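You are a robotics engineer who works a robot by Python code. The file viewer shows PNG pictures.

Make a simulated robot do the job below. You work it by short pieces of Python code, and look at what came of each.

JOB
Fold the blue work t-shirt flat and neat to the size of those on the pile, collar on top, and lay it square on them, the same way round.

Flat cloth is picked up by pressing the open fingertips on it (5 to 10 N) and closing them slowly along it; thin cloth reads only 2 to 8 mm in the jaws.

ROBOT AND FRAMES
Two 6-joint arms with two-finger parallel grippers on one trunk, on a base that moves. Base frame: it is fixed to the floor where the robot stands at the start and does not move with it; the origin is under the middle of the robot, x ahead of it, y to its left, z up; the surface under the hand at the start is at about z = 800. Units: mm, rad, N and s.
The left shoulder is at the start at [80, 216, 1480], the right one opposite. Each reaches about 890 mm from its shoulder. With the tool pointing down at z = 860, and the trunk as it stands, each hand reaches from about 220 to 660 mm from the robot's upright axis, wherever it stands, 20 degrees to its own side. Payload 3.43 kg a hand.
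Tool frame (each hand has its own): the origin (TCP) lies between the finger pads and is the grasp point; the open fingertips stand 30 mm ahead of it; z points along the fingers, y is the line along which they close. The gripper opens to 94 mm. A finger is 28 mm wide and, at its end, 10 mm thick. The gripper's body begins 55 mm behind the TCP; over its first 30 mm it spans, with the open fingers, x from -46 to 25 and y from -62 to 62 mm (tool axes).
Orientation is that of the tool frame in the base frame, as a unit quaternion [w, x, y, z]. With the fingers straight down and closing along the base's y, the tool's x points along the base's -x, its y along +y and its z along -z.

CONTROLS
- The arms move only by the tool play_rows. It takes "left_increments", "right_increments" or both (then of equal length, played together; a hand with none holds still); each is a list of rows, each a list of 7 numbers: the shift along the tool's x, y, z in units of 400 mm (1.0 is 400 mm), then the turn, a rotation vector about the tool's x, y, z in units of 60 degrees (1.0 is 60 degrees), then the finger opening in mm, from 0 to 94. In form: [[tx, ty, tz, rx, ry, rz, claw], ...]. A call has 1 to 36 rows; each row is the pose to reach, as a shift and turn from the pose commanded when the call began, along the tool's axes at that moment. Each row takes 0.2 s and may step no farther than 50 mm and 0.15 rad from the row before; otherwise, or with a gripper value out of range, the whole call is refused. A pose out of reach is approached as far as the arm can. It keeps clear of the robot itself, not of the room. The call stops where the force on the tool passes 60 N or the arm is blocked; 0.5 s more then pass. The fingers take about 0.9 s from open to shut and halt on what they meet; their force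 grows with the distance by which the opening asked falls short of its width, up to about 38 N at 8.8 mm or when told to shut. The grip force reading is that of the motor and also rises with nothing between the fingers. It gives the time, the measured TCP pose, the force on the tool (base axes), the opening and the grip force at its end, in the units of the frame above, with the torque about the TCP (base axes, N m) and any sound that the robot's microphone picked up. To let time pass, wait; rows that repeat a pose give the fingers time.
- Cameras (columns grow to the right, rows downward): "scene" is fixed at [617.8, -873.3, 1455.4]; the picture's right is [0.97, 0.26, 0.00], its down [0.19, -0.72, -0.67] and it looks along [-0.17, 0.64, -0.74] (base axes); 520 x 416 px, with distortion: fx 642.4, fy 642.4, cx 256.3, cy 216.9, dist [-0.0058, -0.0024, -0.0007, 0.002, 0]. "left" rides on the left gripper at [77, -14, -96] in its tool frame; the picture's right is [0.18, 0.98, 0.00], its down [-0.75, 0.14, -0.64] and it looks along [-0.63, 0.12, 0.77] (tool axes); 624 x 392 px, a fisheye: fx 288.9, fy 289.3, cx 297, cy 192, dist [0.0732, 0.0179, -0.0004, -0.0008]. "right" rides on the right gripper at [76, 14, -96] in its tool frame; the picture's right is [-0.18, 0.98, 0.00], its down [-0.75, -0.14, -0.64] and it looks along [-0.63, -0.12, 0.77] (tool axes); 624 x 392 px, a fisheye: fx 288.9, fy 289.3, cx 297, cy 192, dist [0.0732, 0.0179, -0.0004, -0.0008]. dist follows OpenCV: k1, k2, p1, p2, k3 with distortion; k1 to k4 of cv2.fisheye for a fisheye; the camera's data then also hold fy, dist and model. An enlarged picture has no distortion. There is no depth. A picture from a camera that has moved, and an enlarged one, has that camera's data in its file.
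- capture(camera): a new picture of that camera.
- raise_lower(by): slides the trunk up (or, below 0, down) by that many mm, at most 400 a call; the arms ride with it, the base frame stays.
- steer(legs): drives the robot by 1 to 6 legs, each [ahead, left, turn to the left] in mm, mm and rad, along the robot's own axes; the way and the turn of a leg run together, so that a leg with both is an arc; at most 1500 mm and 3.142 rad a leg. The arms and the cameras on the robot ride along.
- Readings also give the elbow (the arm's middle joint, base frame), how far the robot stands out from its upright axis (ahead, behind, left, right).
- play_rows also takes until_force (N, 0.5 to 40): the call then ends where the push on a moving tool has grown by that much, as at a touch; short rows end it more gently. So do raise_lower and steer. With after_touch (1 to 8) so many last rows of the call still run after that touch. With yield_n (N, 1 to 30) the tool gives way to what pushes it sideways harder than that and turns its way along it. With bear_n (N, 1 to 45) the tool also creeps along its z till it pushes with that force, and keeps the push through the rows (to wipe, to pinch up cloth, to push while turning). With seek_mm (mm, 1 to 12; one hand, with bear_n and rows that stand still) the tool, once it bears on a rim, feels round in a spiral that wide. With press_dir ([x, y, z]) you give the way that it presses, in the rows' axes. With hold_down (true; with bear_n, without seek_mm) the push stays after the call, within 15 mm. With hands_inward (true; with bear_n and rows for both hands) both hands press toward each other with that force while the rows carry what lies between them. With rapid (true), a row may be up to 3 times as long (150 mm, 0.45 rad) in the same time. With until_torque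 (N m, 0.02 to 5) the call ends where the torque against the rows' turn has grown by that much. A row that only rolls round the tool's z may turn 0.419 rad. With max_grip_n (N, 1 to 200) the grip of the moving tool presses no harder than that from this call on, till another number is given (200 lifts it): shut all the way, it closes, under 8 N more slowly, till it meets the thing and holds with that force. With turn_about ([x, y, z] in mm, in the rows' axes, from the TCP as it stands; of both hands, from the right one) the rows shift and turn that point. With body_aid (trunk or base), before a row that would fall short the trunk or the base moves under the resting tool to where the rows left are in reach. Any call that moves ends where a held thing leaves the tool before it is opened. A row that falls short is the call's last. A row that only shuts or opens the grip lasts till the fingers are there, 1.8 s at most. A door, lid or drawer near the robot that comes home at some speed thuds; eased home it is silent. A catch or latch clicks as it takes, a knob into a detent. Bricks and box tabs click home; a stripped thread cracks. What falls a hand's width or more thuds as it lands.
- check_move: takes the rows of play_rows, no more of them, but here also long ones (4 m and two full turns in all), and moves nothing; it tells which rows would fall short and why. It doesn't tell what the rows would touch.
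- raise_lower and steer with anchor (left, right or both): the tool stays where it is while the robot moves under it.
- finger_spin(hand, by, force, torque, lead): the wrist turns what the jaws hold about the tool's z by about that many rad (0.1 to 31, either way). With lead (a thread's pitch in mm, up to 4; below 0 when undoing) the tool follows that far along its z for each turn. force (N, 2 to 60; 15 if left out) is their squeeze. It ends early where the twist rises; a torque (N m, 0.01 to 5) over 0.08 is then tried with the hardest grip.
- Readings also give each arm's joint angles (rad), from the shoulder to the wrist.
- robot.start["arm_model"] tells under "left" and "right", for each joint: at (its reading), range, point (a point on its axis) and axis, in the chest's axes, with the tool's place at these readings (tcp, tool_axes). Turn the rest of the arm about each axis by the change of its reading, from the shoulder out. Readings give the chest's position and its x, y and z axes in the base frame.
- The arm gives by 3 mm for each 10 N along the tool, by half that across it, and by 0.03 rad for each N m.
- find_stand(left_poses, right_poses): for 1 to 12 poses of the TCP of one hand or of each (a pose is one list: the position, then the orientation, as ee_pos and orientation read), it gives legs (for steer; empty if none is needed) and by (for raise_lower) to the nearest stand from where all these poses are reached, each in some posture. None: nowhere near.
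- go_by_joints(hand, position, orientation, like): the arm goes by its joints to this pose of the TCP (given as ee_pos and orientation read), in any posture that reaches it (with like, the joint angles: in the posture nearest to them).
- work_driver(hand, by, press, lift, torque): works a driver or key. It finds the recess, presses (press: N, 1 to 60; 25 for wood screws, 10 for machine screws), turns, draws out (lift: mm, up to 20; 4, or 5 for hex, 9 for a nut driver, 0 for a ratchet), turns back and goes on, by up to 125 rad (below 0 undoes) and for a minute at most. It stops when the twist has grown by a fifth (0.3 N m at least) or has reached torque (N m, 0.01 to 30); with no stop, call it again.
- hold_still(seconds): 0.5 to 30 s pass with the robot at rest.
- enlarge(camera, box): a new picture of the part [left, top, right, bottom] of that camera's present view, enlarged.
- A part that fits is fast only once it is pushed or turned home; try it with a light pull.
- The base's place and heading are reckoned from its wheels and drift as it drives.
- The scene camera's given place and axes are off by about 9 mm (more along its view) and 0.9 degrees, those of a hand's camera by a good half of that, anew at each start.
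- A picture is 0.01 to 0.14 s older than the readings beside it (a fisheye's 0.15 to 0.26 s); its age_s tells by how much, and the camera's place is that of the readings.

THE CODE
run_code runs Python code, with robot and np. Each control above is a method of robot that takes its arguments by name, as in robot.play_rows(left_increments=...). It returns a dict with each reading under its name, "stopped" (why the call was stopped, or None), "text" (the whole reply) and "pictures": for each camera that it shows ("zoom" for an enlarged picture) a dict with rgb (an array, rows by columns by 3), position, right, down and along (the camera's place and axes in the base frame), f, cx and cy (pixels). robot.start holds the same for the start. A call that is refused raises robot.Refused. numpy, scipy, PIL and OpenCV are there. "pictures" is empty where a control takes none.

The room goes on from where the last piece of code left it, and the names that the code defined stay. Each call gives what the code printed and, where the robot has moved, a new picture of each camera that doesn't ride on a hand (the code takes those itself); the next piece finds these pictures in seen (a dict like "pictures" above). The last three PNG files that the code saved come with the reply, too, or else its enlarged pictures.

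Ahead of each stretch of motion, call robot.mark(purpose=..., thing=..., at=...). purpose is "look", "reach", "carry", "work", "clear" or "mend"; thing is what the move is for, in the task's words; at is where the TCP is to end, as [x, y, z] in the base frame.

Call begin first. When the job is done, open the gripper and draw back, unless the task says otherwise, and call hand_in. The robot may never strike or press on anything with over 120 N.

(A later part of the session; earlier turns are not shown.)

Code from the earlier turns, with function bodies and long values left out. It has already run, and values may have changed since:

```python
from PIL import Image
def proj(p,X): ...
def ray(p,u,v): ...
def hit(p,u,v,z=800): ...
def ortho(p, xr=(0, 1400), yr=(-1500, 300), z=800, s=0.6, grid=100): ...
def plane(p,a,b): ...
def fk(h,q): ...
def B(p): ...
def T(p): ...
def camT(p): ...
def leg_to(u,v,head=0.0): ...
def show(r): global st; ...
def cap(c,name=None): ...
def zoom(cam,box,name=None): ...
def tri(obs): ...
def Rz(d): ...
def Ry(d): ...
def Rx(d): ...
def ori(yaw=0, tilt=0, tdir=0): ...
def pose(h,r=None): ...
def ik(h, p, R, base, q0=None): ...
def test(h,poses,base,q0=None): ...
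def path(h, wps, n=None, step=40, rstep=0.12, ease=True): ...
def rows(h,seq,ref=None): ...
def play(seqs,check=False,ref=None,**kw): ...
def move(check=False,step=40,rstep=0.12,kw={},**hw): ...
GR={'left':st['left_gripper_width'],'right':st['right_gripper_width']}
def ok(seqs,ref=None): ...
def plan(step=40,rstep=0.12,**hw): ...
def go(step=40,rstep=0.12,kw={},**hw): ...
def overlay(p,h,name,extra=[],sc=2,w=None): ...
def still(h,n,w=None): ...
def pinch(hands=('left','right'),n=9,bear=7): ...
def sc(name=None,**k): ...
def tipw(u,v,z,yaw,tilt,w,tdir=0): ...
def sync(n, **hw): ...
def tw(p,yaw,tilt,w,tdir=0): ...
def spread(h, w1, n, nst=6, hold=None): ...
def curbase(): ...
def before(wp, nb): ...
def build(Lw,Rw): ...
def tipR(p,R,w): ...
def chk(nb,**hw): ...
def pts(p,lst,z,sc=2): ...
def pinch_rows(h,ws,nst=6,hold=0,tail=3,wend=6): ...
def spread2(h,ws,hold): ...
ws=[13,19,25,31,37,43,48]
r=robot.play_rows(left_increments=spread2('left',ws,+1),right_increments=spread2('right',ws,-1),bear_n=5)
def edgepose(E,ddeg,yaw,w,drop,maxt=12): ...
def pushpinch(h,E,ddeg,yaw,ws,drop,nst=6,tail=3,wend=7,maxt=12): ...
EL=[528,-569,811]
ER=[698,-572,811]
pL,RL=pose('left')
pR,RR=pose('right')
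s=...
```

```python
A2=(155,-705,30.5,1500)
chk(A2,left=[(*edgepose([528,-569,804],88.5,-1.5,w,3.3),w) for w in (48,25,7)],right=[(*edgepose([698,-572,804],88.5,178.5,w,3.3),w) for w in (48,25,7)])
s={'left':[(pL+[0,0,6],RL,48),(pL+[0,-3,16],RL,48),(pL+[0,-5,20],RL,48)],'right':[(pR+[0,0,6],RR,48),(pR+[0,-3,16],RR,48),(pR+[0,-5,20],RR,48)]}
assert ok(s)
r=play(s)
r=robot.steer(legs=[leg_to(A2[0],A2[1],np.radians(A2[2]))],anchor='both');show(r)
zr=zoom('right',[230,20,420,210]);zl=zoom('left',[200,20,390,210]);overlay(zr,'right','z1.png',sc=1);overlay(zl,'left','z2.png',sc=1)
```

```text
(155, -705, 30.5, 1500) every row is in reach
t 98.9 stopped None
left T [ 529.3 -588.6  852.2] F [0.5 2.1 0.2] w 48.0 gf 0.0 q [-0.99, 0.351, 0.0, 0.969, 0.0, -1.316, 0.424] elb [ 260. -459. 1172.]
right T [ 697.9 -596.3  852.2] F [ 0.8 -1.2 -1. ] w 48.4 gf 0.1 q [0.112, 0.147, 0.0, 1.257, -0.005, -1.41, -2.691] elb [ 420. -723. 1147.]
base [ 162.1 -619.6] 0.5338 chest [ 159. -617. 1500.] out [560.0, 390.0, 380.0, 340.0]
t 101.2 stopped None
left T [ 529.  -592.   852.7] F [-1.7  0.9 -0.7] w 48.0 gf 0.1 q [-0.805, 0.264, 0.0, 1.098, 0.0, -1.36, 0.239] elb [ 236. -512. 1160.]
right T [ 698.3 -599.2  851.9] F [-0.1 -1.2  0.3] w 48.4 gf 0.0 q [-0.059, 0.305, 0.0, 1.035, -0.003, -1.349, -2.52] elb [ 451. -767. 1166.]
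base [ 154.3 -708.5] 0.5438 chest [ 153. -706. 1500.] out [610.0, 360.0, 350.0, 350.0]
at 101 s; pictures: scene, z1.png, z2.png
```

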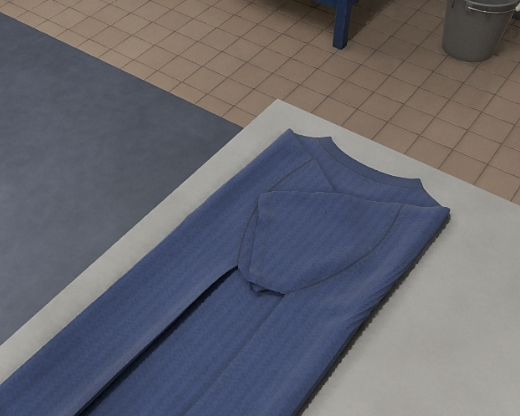

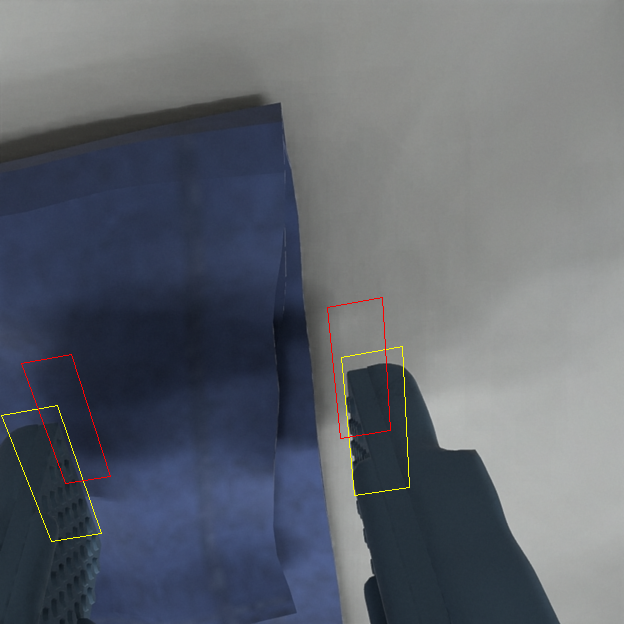

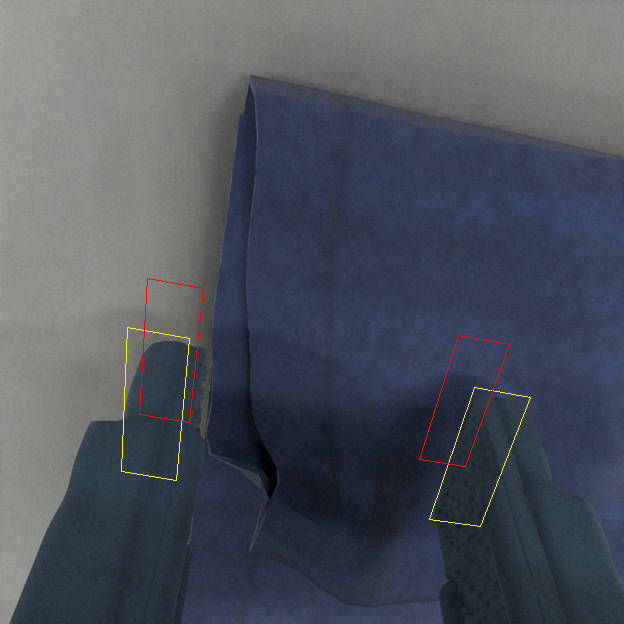

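```python
EL=[527,-571,810];ER=[698,-574,810]
r=go(left=[(*edgepose(EL,88.5,-1.5,48,3.3),48)],right=[(*edgepose(ER,88.5,178.5,48,3.3),48)])
robot.mark(purpose='work',thing='blue work t-shirt, fold the hem up to the collar',at=B([710,15,850]).tolist())
ws=[43,38,33,28,23,18,13,0]
r=robot.play_rows(left_increments=pushpinch('left',EL,88.5,-1.5,ws,3.3),right_increments=pushpinch('right',ER,88.5,178.5,ws,3.3),bear_n=8)
GR['left']=0;GR['right']=0;show(r)
zr=zoom('right',[230,20,420,210],'z1.png');zl=zoom('left',[200,20,390,210],'z2.png');
```

```text
t 102.1 stopped None
left T [ 526.5 -596.4  838.4] F [1.1 2.8 0. ] w 48.0 gf 0.0 q [-0.85, 0.29, 0.0, 1.012, -0.07, -1.318, 0.302] elb [ 243. -521. 1163.]
right T [ 697.9 -599.6  838.5] F [ 1.2 -1.8  0.8] w 48.4 gf 0.0 q [-0.031, 0.283, 0.0, 1.021, 0.059, -1.265, -2.56] elb [ 448. -774. 1162.]
base [ 154.4 -708.3] 0.5438 chest [ 153. -704. 1500.] out [600.0, 360.0, 350.0, 350.0]
t 106.1 stopped None
left T [ 527.9 -581.1  832.9] F [ 2.1 -1.2  7.5] w 6.5 gf 14.9 q [-0.874, 0.326, 0.0, 0.922, -0.206, -1.314, 0.368] elb [ 254. -528. 1169.]
right T [ 698.1 -582.4  832.5] F [ 0.4 -3.7  7.3] w 7.8 gf 15.3 q [-0.01, 0.279, 0.0, 0.99, 0.19, -1.159, -2.628] elb [ 448. -777. 1162.]
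base [ 154.4 -708.3] 0.5438 chest [ 151. -705. 1500.] out [600.0, 360.0, 350.0, 350.0]
at 106 s; pictures: scene, z1.png, z2.png
```

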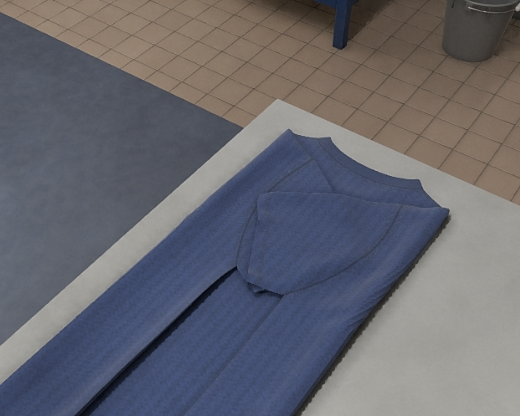

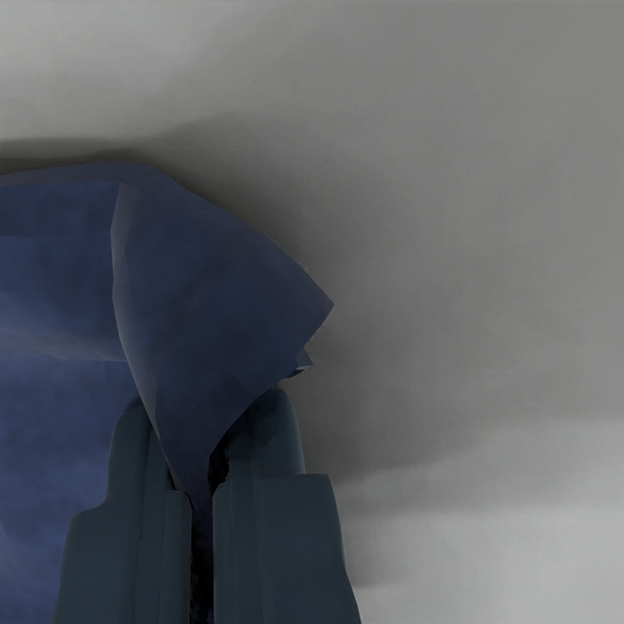

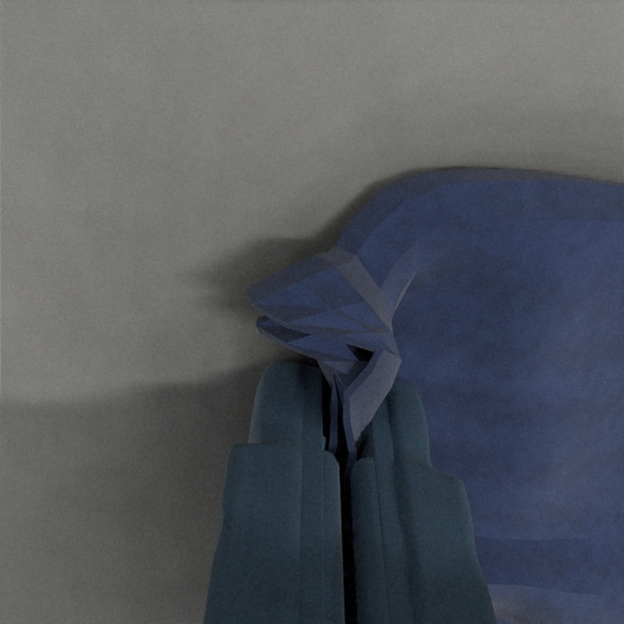

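```python
def tv(u,v,z,yaw,t,w=0): return tipw(u,v,z,yaw,t,w,88.5)
r=go(step=28,left=[tv(528,-572,822,-1.5,12),tv(529,-545,890,-1.5,9),tv(530,-480,978,-1.5,4)],right=[tv(698,-573,822,178.5,12),tv(699,-546,890,178.5,9),tv(700,-484,978,178.5,4)])
cap('right','r.png');cap('left','l.png');
Bs=(175,-205,35,1500)
chk(Bs,left=[tv(538,-200,978,-1.5,4),tv(540,-130,978,-1.5,4),tv(542,-4,820,-1.5,-5)],right=[tv(710,-200,978,178.5,4),tv(710,-130,978,178.5,4),tv(712,-4,820,178.5,-5)])
```

```text
t 109.0 stopped None
left T [ 530.3 -480.5 1004.7] F [ 0.8  2.  -1.2] w 6.5 gf 14.3 q [-0.581, 0.192, 0.0, 1.677, -0.075, -1.873, -0.01] elb [ 216. -483. 1151.]
right T [ 699.8 -485.9 1003.5] F [ 0.9 -1.3 -0.8] w 7.8 gf 14.1 q [-0.216, 0.438, 0.0, 1.314, 0.054, -1.707, -2.353] elb [ 468. -719. 1188.]
base [ 154.4 -708.3] 0.5438 chest [ 153. -704. 1500.] out [660.0, 360.0, 350.0, 350.0]
(175, -205, 35, 1500) left hand would fall short: row 1, 2 (row 1: the arm would meet the robot's body; short by 66.0 mm and 0.017 rad; another posture of the arm reaches the last pose; with body_aid the robot looks for a place from which the rows are in reach)
at 109 s; pictures: scene, r.png, l.png
```

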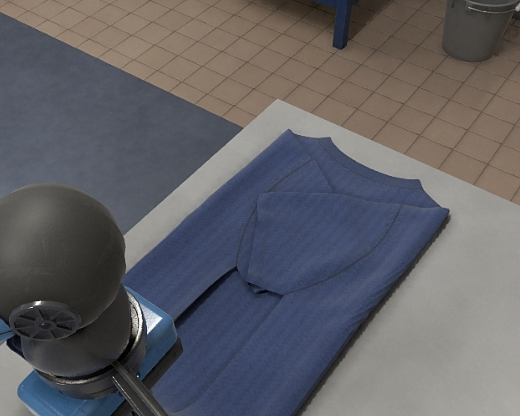

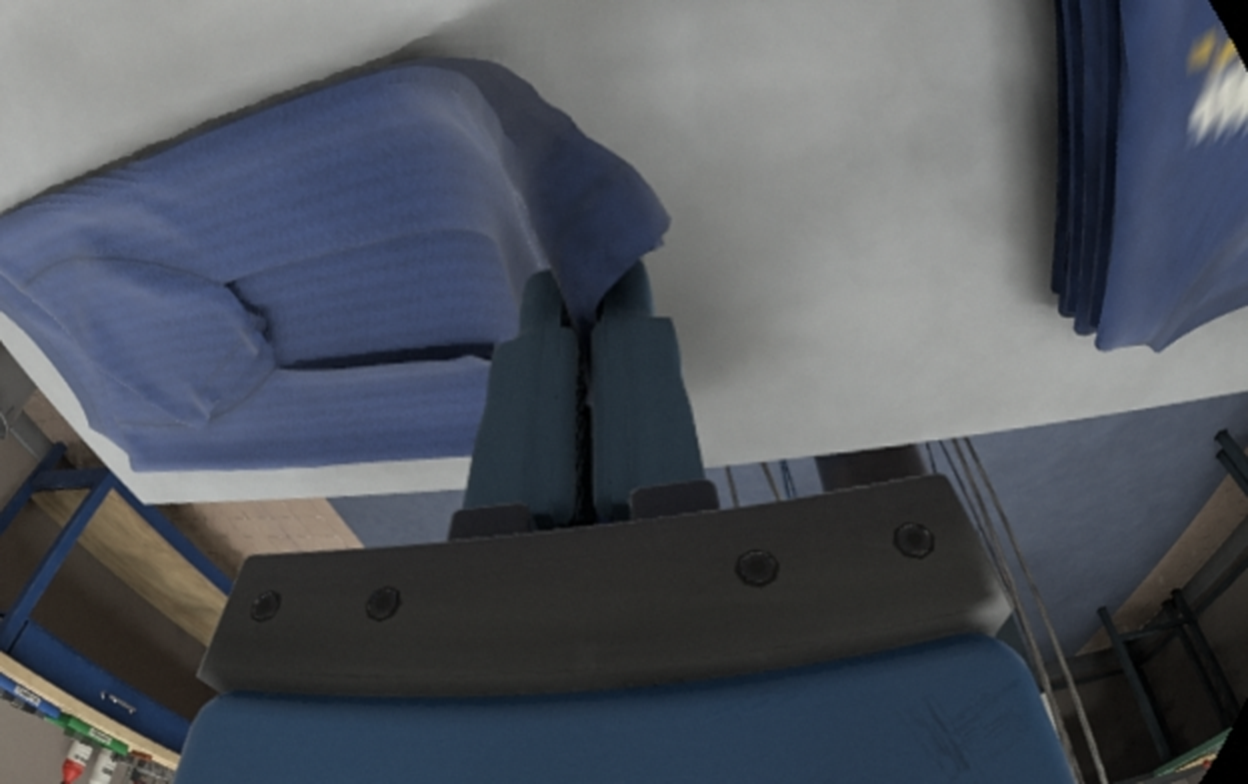

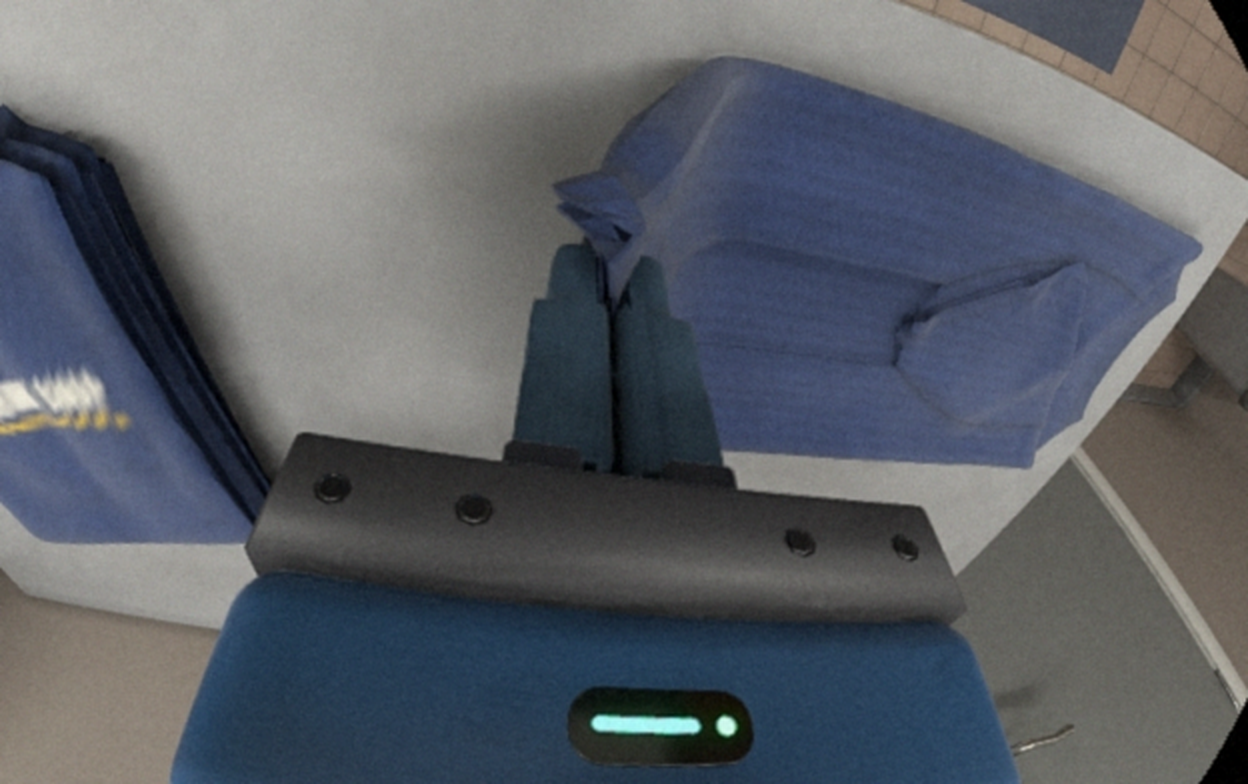

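```python
pl13=cap('left');pr13=cap('right')
print('L',pts(pl13,[(1200,247),(1033,468),(800,72)],806),'R',pts(pr13,[(133,470),(0,215),(400,65)],806))
cb=curbase()
r=robot.steer(legs=[leg_to(cb[0]+10,cb[1]+345,np.radians(cb[2]))]);show(r)
assert not r['stopped']
Bs=(180,-245,32,1500)
pL,RL=pose('left');pR,RR=pose('right')
chk(Bs,left=[(pL,RL,0)],right=[(pR,RR,0)])
pl14=cap('left','l.png');pr14=cap('right','r.png')
```

```text
L [[505.0, 39.7], [770.0, 32.0], [484.4, -367.0]] R [[487.1, 74.1], [768.8, -19.3], [753.2, -384.9]]
t 111.9 stopped None
left T [ 542.9 -133.7 1005.3] F [ 0.7  1.5 -1.1] w 6.5 gf 14.6 q [-0.579, 0.192, 0.0, 1.677, -0.075, -1.871, -0.012] elb [ 229. -134. 1151.]
right T [ 712.5 -139.7 1004.1] F [ 1.  -1.2 -1.2] w 7.8 gf 14.4 q [-0.216, 0.438, 0.0, 1.314, 0.054, -1.705, -2.353] elb [ 481. -371. 1187.]
base [ 166.  -356.1] 0.5378 chest [ 166. -359. 1500.] out [660.0, 380.0, 380.0, 350.0]
(180, -245, 32, 1500) every row is in reach
at 113 s; pictures: scene, l.png, r.png
```

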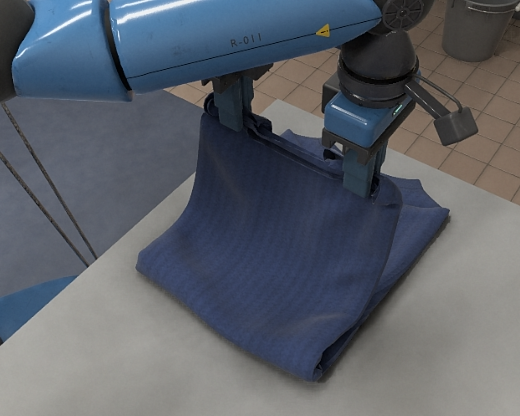

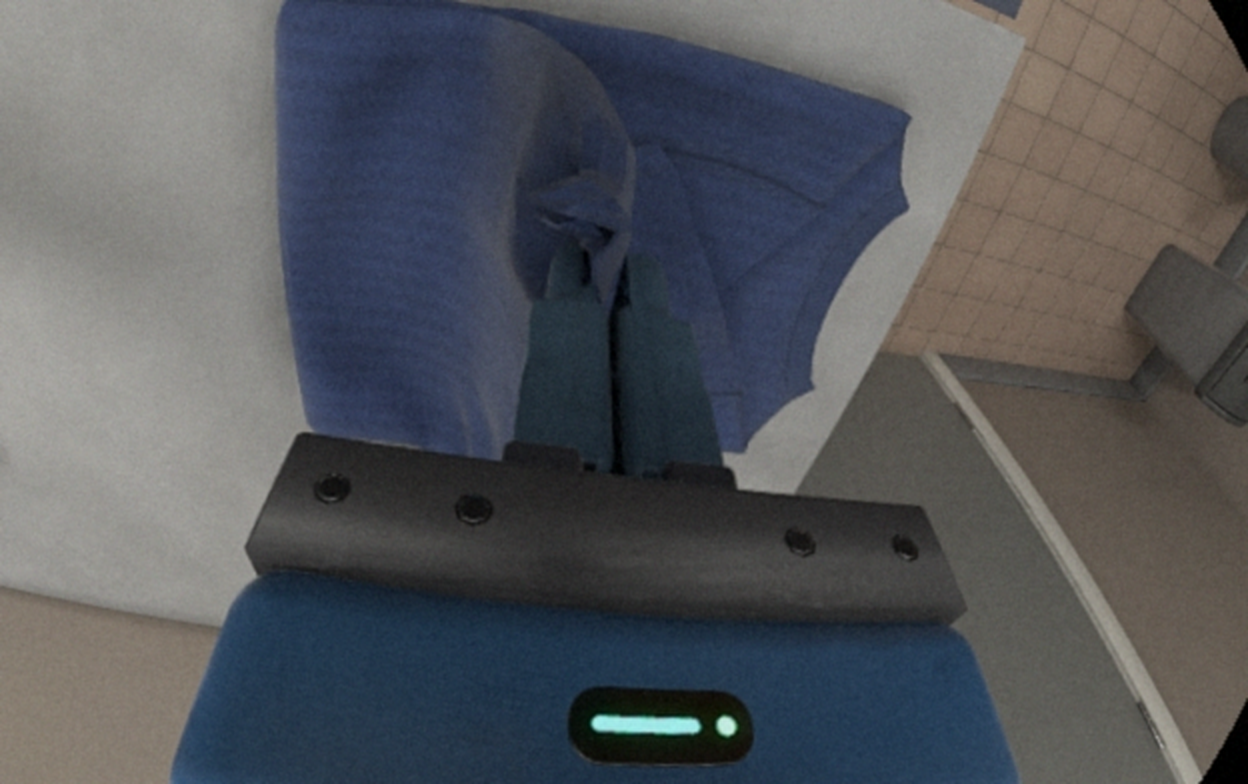

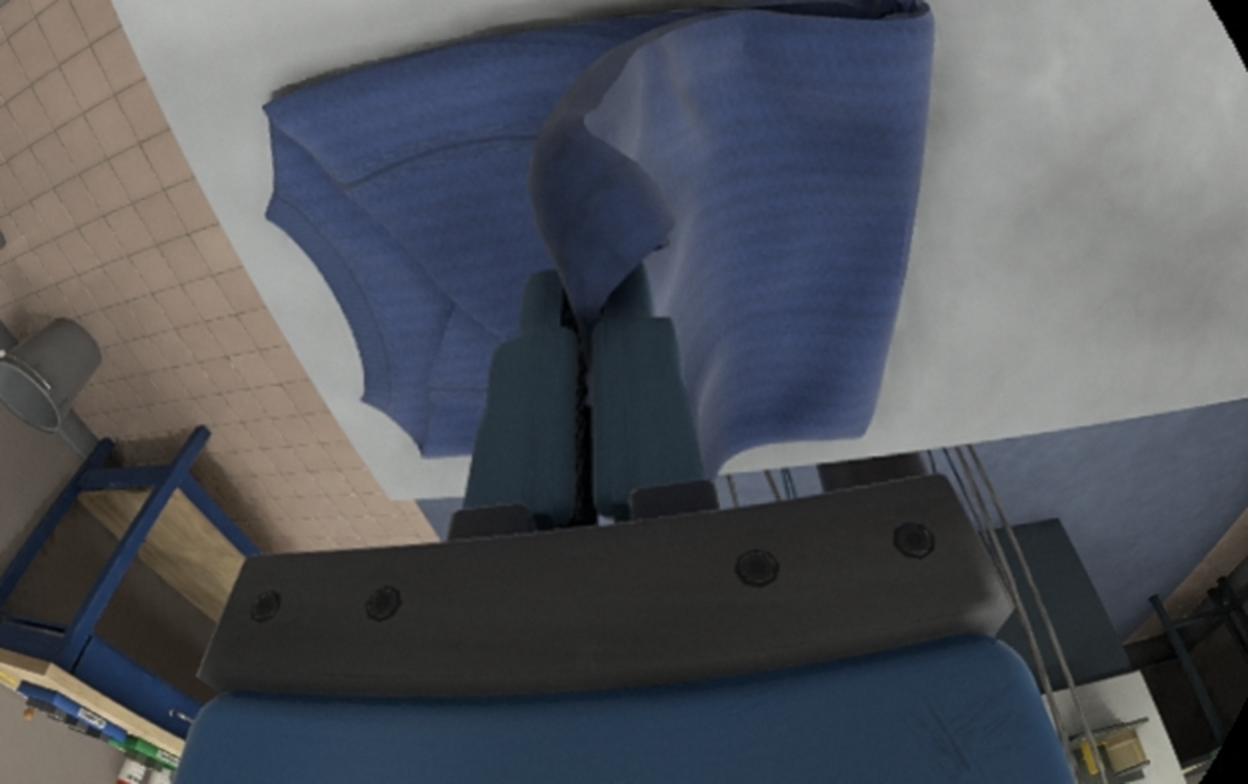

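```python
print('L sh',pts(pl14,[(911,116),(745,451)],806),'tips',pts(pl14,[(908,208),(815,388)],803),'fold',pts(pl14,[(279,25),(280,200),(306,415)],815),'near edge',pts(pl14,[(560,13),(750,66)],808))
print('R sh',pts(pr14,[(262,106),(423,457)],806),'tips',pts(pr14,[(265,216),(362,402)],803),'fold',pts(pr14,[(932,15),(915,220),(866,432)],815))
s14=cap('scene')
print('S sh',pts(s14,[(288,129),(449,209)],806,1),'fold',pts(s14,[(136,268),(315,380)],812,1))
```

```text
L sh [[503.8, 54.1], [772.2, 38.5]] tips [[558.0, 79.8], [705.4, 73.4]] fold [[504.3, -274.4], [595.1, -282.3], [754.7, -290.8]] near edge [[491.2, -143.3], [500.0, -47.1]]
R sh [[770.1, 49.8], [489.8, 62.8]] tips [[707.7, 85.0], [551.2, 89.7]] fold [[748.8, -292.8], [641.8, -289.8], [479.1, -275.4]]
S sh [[480.4, 53.1], [753.3, 42.9]] fold [[478.8, -286.5], [743.5, -284.9]]
at 114 s; pictures: none, as the robot has not moved
```

```python
r=robot.steer(legs=[leg_to(180,-235,np.radians(32))],anchor='both');show(r)
assert not r['stopped']
pl15=cap('left');pr15=cap('right')
Image.fromarray(np.vstack([pl15['rgb'],pr15['rgb']])).resize((936,1176),Image.LANCZOS).save('lr.png')
test('right',[tv(u,v,z,177.3,t)[:2] for u,v,z,t in [(714,-80,925,0),(715,-40,880,0),(716,2,825,0),(716,2,825,-8)]],curbase())
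```

```text
t 117.6 stopped None
left T [ 543.2 -131.  1004.7] F [ 0.6  1.1 -0.2] w 6.5 gf 14.7 q [-0.883, 0.227, 0.0, 1.63, -0.073, -1.88, 0.278] elb [ 245.  -45. 1155.]
right T [ 712.4 -137.8 1003.2] F [0.1 0.8 0.2] w 7.8 gf 15.0 q [-0.003, 0.178, 0.0, 1.691, 0.066, -1.834, -2.538] elb [ 446. -320. 1150.]
base [ 179.8 -232.8] 0.5528 chest [ 180. -233. 1500.] out [580.0, 410.0, 380.0, 380.0]
right [714. -80. 955.] err 0.0 q [-0.14  0.29  1.38  0.   -1.67 -2.4 ] elb [ 468. -285. 1164.]
right [715. -40. 910.] err 0.0 q [-0.2   0.4   1.09  0.   -1.48 -2.34] elb [ 487. -255. 1180.]
right [716.   2. 855.] err 0.0 q [-0.26  0.65  0.45  0.   -1.11 -2.28] elb [ 532. -192. 1235.]
right [716.   6. 855.] err 12.1 q [-0.3   0.78  0.22 -0.1  -1.07 -2.19] elb [ 545. -163. 1268.]
at 118 s; pictures: scene, lr.png
```

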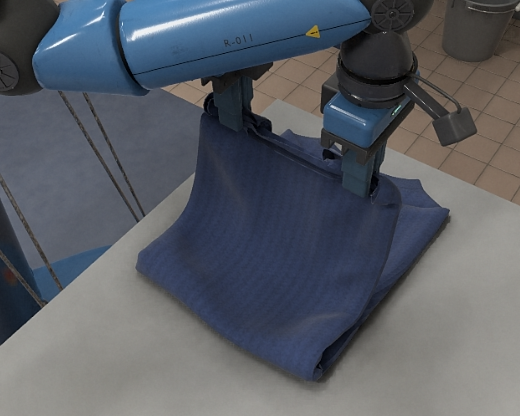

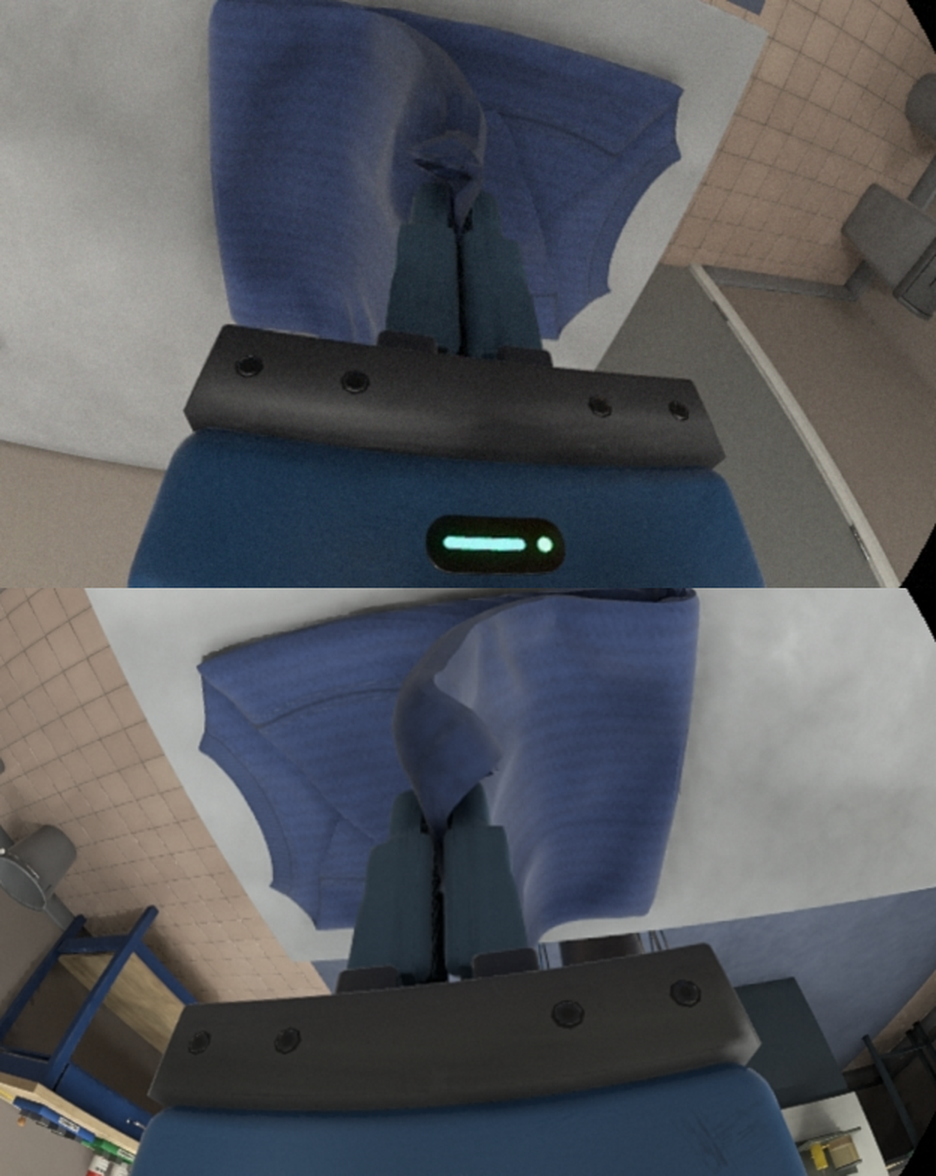

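```python
r=go(step=22,left=[tv(545,-55,895,-2.3,1),tv(546,-5,845,-2.7,-1),tv(546,11,826,-2.7,-2)],right=[tv(715,-62,895,177.7,1),tv(716,-13,845,177.3,0),tv(716,3,826,177.3,0)])
pl16=cap('left','l.png');pr16=cap('right','r.png')
```

```text
t 120.9 stopped None
left T [546.4  12.4 856.5] F [ 1.3  1.8 -1.5] w 6.5 gf 14.6 q [-0.494, 0.199, 0.0, 1.201, 0.033, -1.403, -0.117] elb [ 241.   -0. 1152.]
right T [715.9   3.3 855.9] F [-0.7 -0.7 -0.1] w 7.8 gf 14.6 q [-0.258, 0.649, 0.0, 0.466, -0.002, -1.119, -2.279] elb [ 531. -192. 1234.]
base [ 179.9 -232.7] 0.5528 chest [ 179. -232. 1500.] out [660.0, 410.0, 380.0, 380.0]
at 122 s; pictures: scene, l.png, r.png
```

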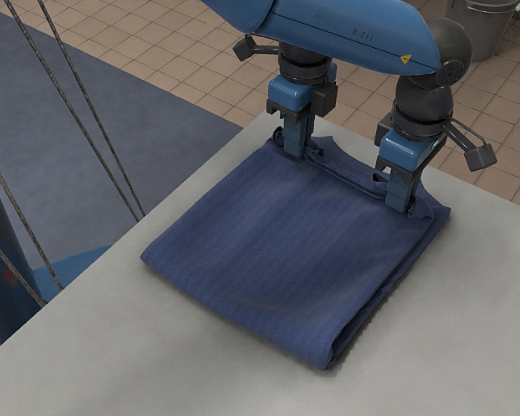

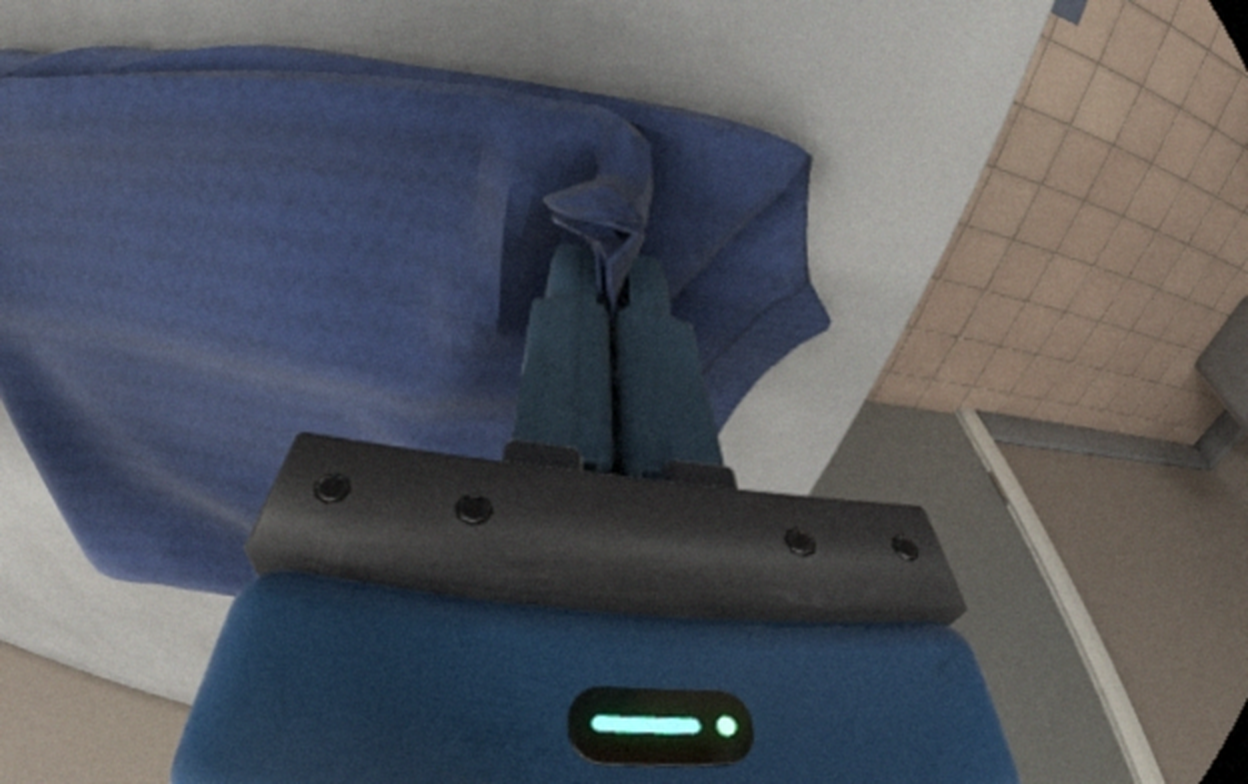

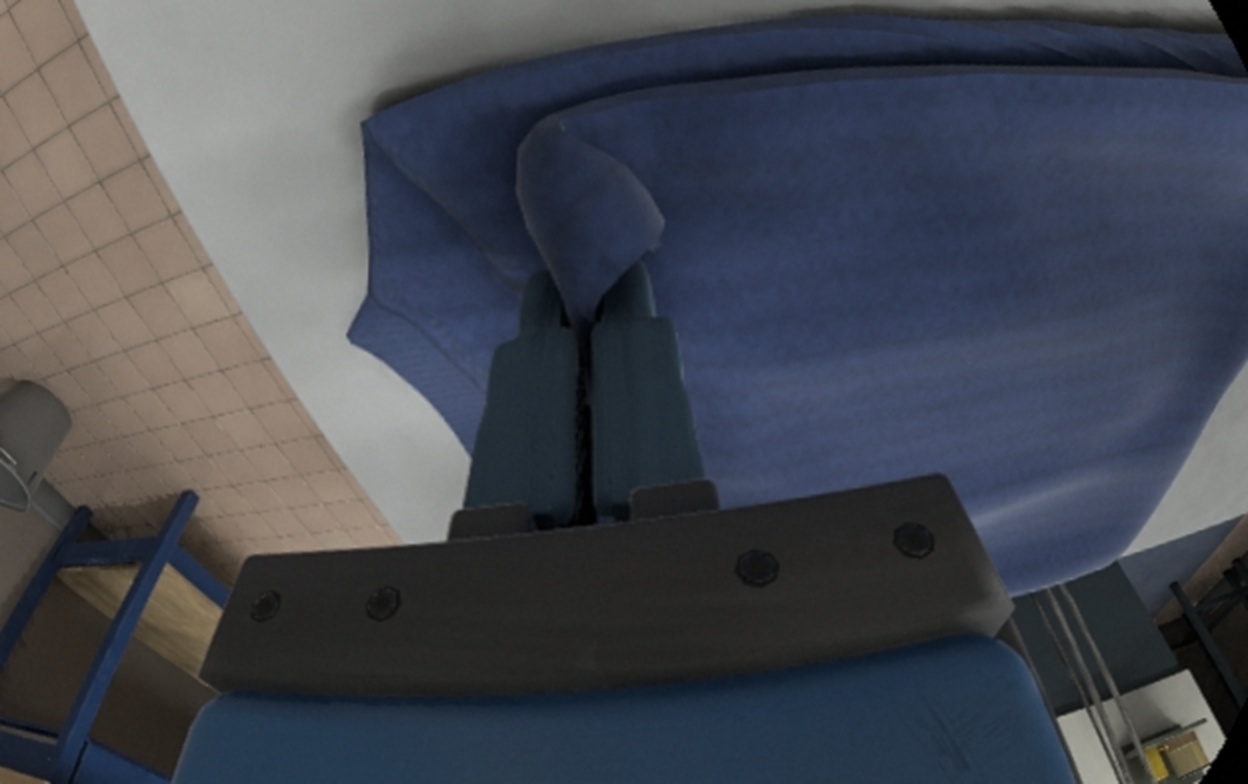

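```python
s16=cap('scene');print('fold',pts(s16,[(140,259),(326,371)],812,1),'sh',pts(s16,[(451,209)],806,1))
robot.mark(purpose='clear',thing='blue work t-shirt, hem',at=B([716,8,885]).tolist())
pL,RL=pose('left');pR,RR=pose('right')
s={'left':[(pL,RL,60),(pL+[0,2,8],RL,60),(pL+[0,4,20],RL,60),(pL+[0,5,30],RL,60)],
   'right':[(pR,RR,60),(pR+[0,2,8],RR,60),(pR+[0,4,20],RR,60),(pR+[0,5,30],RR,60)]}
if ok(s):
    r=play(s)
    pr17=cap('right','r.png');pl17=cap('left','l.png');zoom('scene',[240,90,480,282],'z3.png')
```

```text
fold [[473.0, -272.9], [747.5, -268.6]] sh [[755.5, 44.5]]
t 123.6 stopped None
left T [545.8  17.6 885.6] F [-0.4  2.3  0.2] w 59.5 gf 0.0 q [-0.482, 0.176, 0.0, 1.325, 0.033, -1.506, -0.126] elb [2.33e+02 1.00e+00 1.15e+03]
right T [716.3   8.4 885.7] F [ 0.7 -0.2 -0.7] w 59.8 gf 0.0 q [-0.264, 0.569, 0.0, 0.721, -0.002, -1.293, -2.274] elb [ 516. -207. 1215.]
base [ 179.9 -232.7] 0.5528 chest [ 180. -232. 1500.] out [660.0, 410.0, 380.0, 380.0]
at 124 s; pictures: scene, r.png, l.png, z3.png
```

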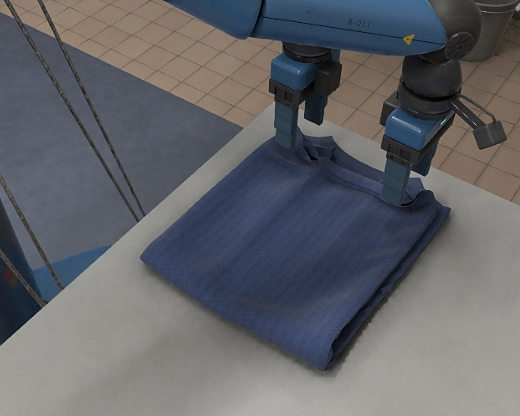

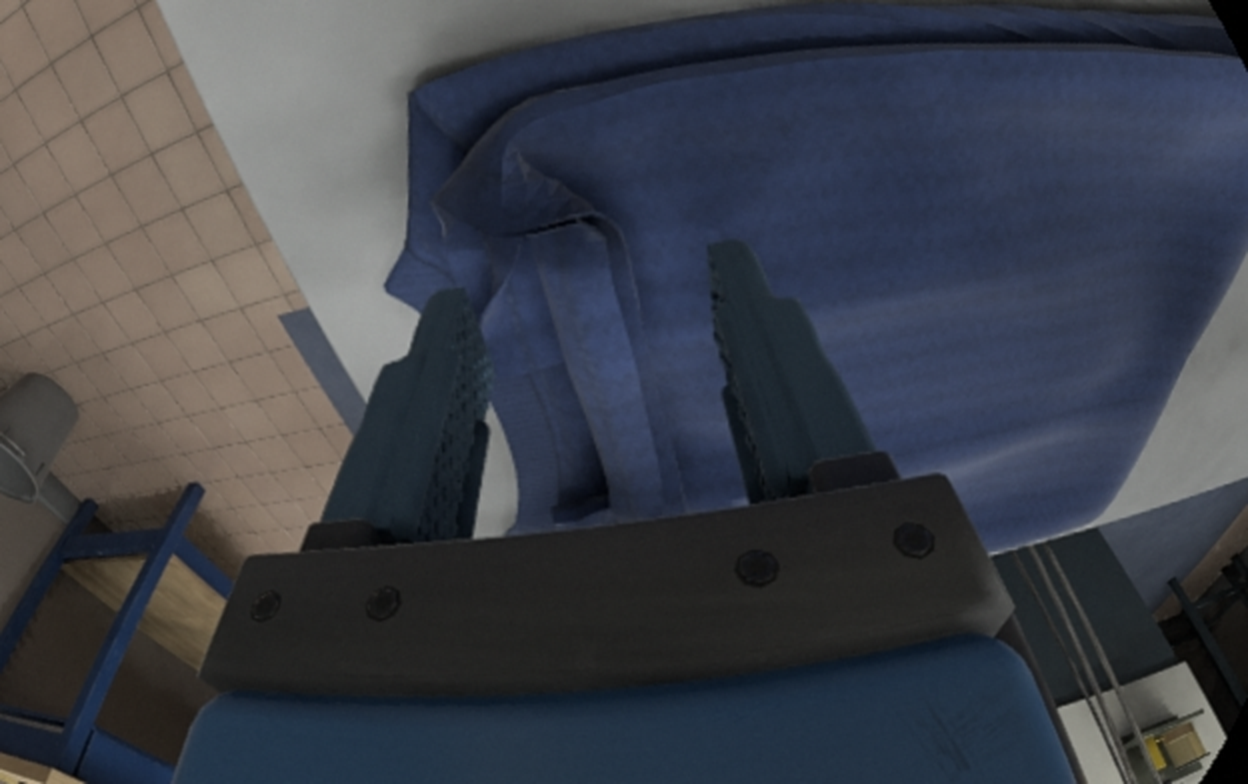

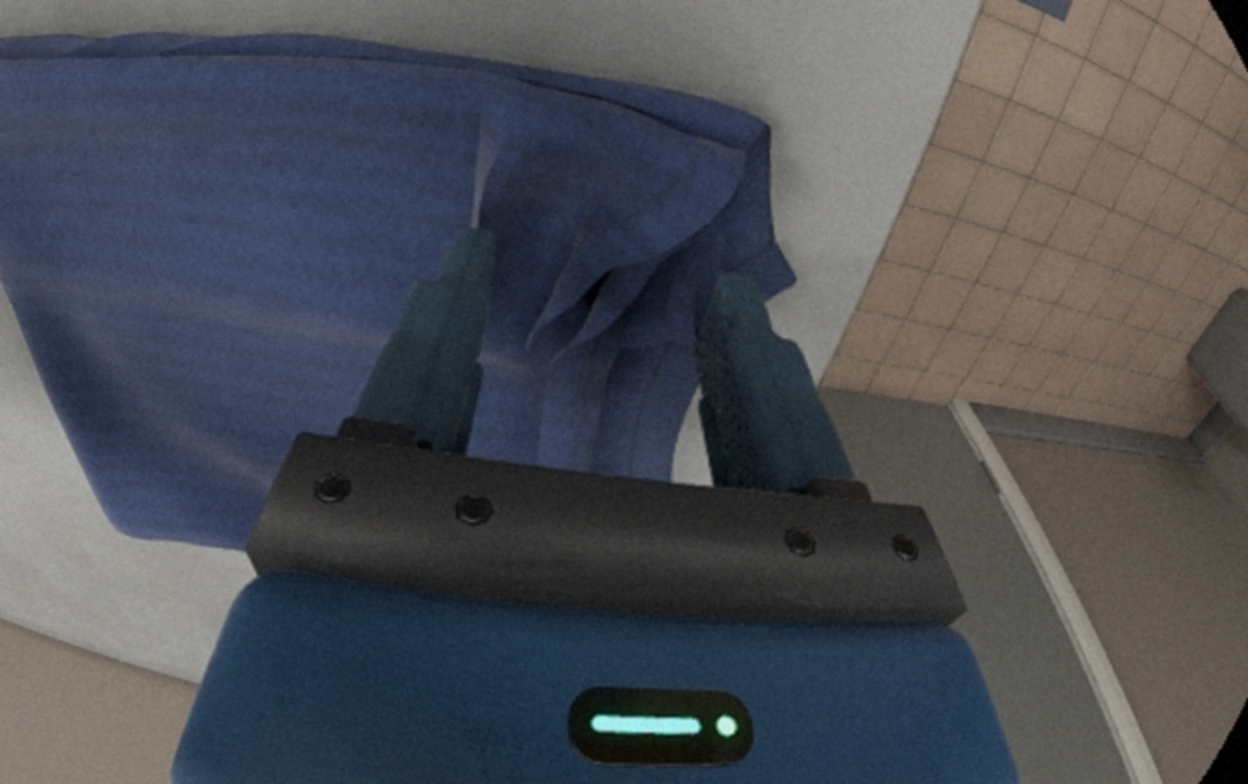

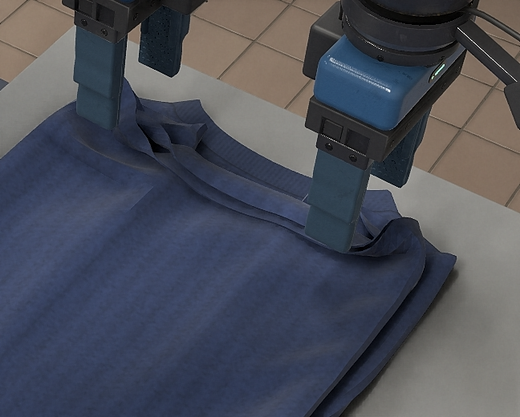

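```python
print('R',pts(pr17,[(625,235),(640,330),(680,510),(535,235),(610,505),(432,205),(515,150)],820))
print('L',pts(pl17,[(528,345),(545,365),(540,460),(590,465),(610,270),(745,150)],820))
a=ortho(pl17,xr=(470,800),yr=(-100,120),z=818,s=2.6,grid=50);b=ortho(pr17,xr=(470,800),yr=(-100,120),z=818,s=2.6,grid=50)
c=Image.new('RGB',(a.width*2,a.height));c.paste(a,(0,0));c.paste(b,(a.width,0));c.save('o.png')
zoom('right',[170,30,370,270],'z1.png');zoom('left',[230,40,410,250],'z2.png');
```

```text
R [[716.1, -2.1], [680.3, -0.1], [578.4, -0.5], [722.5, 24.6], [590.0, 29.8], [740.2, 52.0], [749.7, 22.7]]
L [[591.5, -1.7], [599.5, 5.1], [650.1, 7.1], [649.4, 28.2], [557.6, 22.4], [511.8, 54.8]]
at 124 s; pictures: o.png, z1.png, z2.png
```

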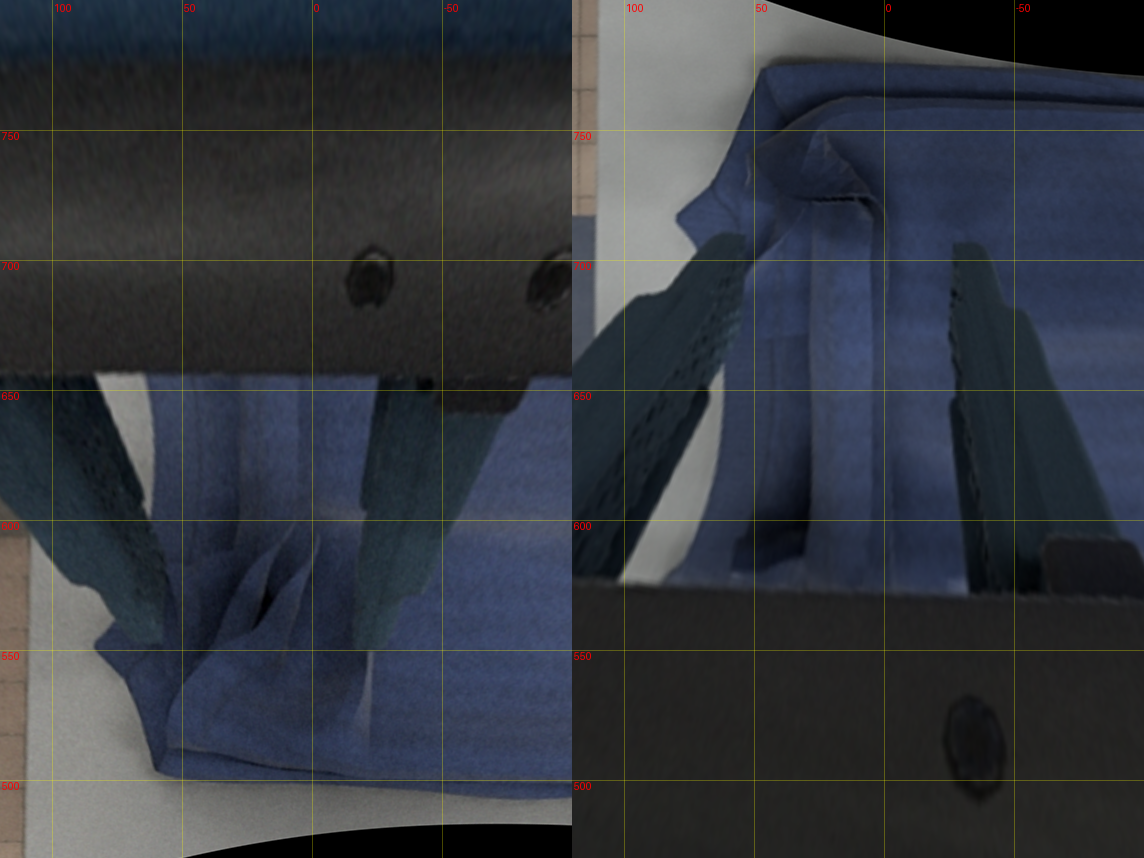

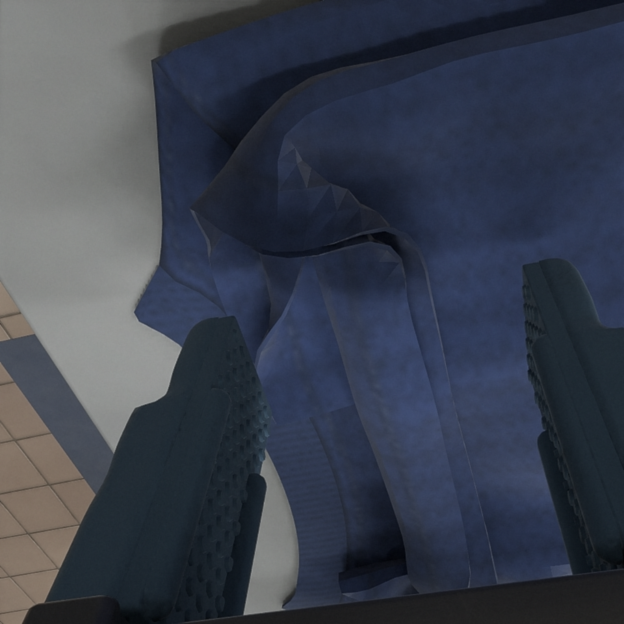

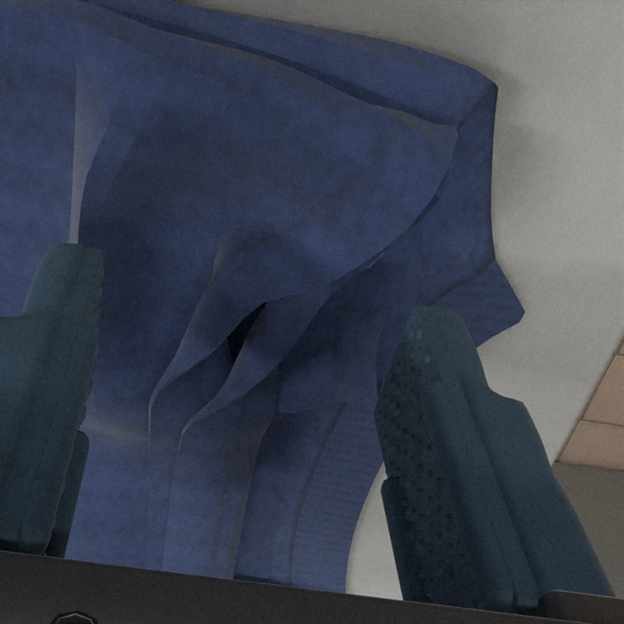

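```python
robot.mark(purpose='mend',thing='blue work t-shirt, turned-back hem',at=B([706,12,840]).tolist())
Rl=Ry(-11)@ori(-2.7,1.2,87.3);Rr=ori(177.3,1.2,87.3)
r=go(left=[tipR([578,-18,850],Rl,16),tipR([586,-22,822],Rl,12)],right=[tipR([708,-20,850],Rr,16),tipR([705,-25,821],Rr,12)])
r=robot.play_rows(left_increments=spread('left',82,14,7,-1),right_increments=spread('right',82,14,7,+1),bear_n=5)
GR['left']=82;GR['right']=82;show(r)
zoom('right',[150,20,420,270],'z1.png');zoom('left',[180,20,440,250],'z2.png');zoom('scene',[240,90,480,282],'z3.png');
```

```text
t 125.7 stopped None
left T [580.1 -22.3 851.5] F [ 0.3  1.6 -0.1] w 12.1 gf 0.0 q [-0.607, 0.185, 0.0, 1.192, -0.033, -1.18, 0.017] elb [ 236.  -12. 1151.]
right T [704.3 -25.6 851.2] F [-0.1 -0.4 -0.5] w 11.8 gf 0.1 q [-0.229, 0.463, 0.0, 0.785, 0.014, -1.23, -2.314] elb [ 499. -234. 1192.]
base [ 179.8 -232.8] 0.5528 chest [ 180. -232. 1500.] out [630.0, 410.0, 380.0, 380.0]
t 130.9 stopped None
left T [584.8  11.8 841.1] F [ 0.9 -0.7  5.1] w 82.5 gf 0.9 q [-0.517, 0.215, 0.0, 1.115, -0.003, -1.136, -0.079] elb [ 246.   -2. 1154.]
right T [706.    6.6 840. ] F [ 1.4 -2.5  4. ] w 82.2 gf 0.7 q [-0.272, 0.74, 0.0, 0.222, 0.014, -0.948, -2.276] elb [ 545. -173. 1257.]
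base [ 179.9 -232.7] 0.5528 chest [ 179. -233. 1500.] out [650.0, 410.0, 380.0, 380.0]
at 131 s; pictures: scene, z1.png, z2.png, z3.png
```

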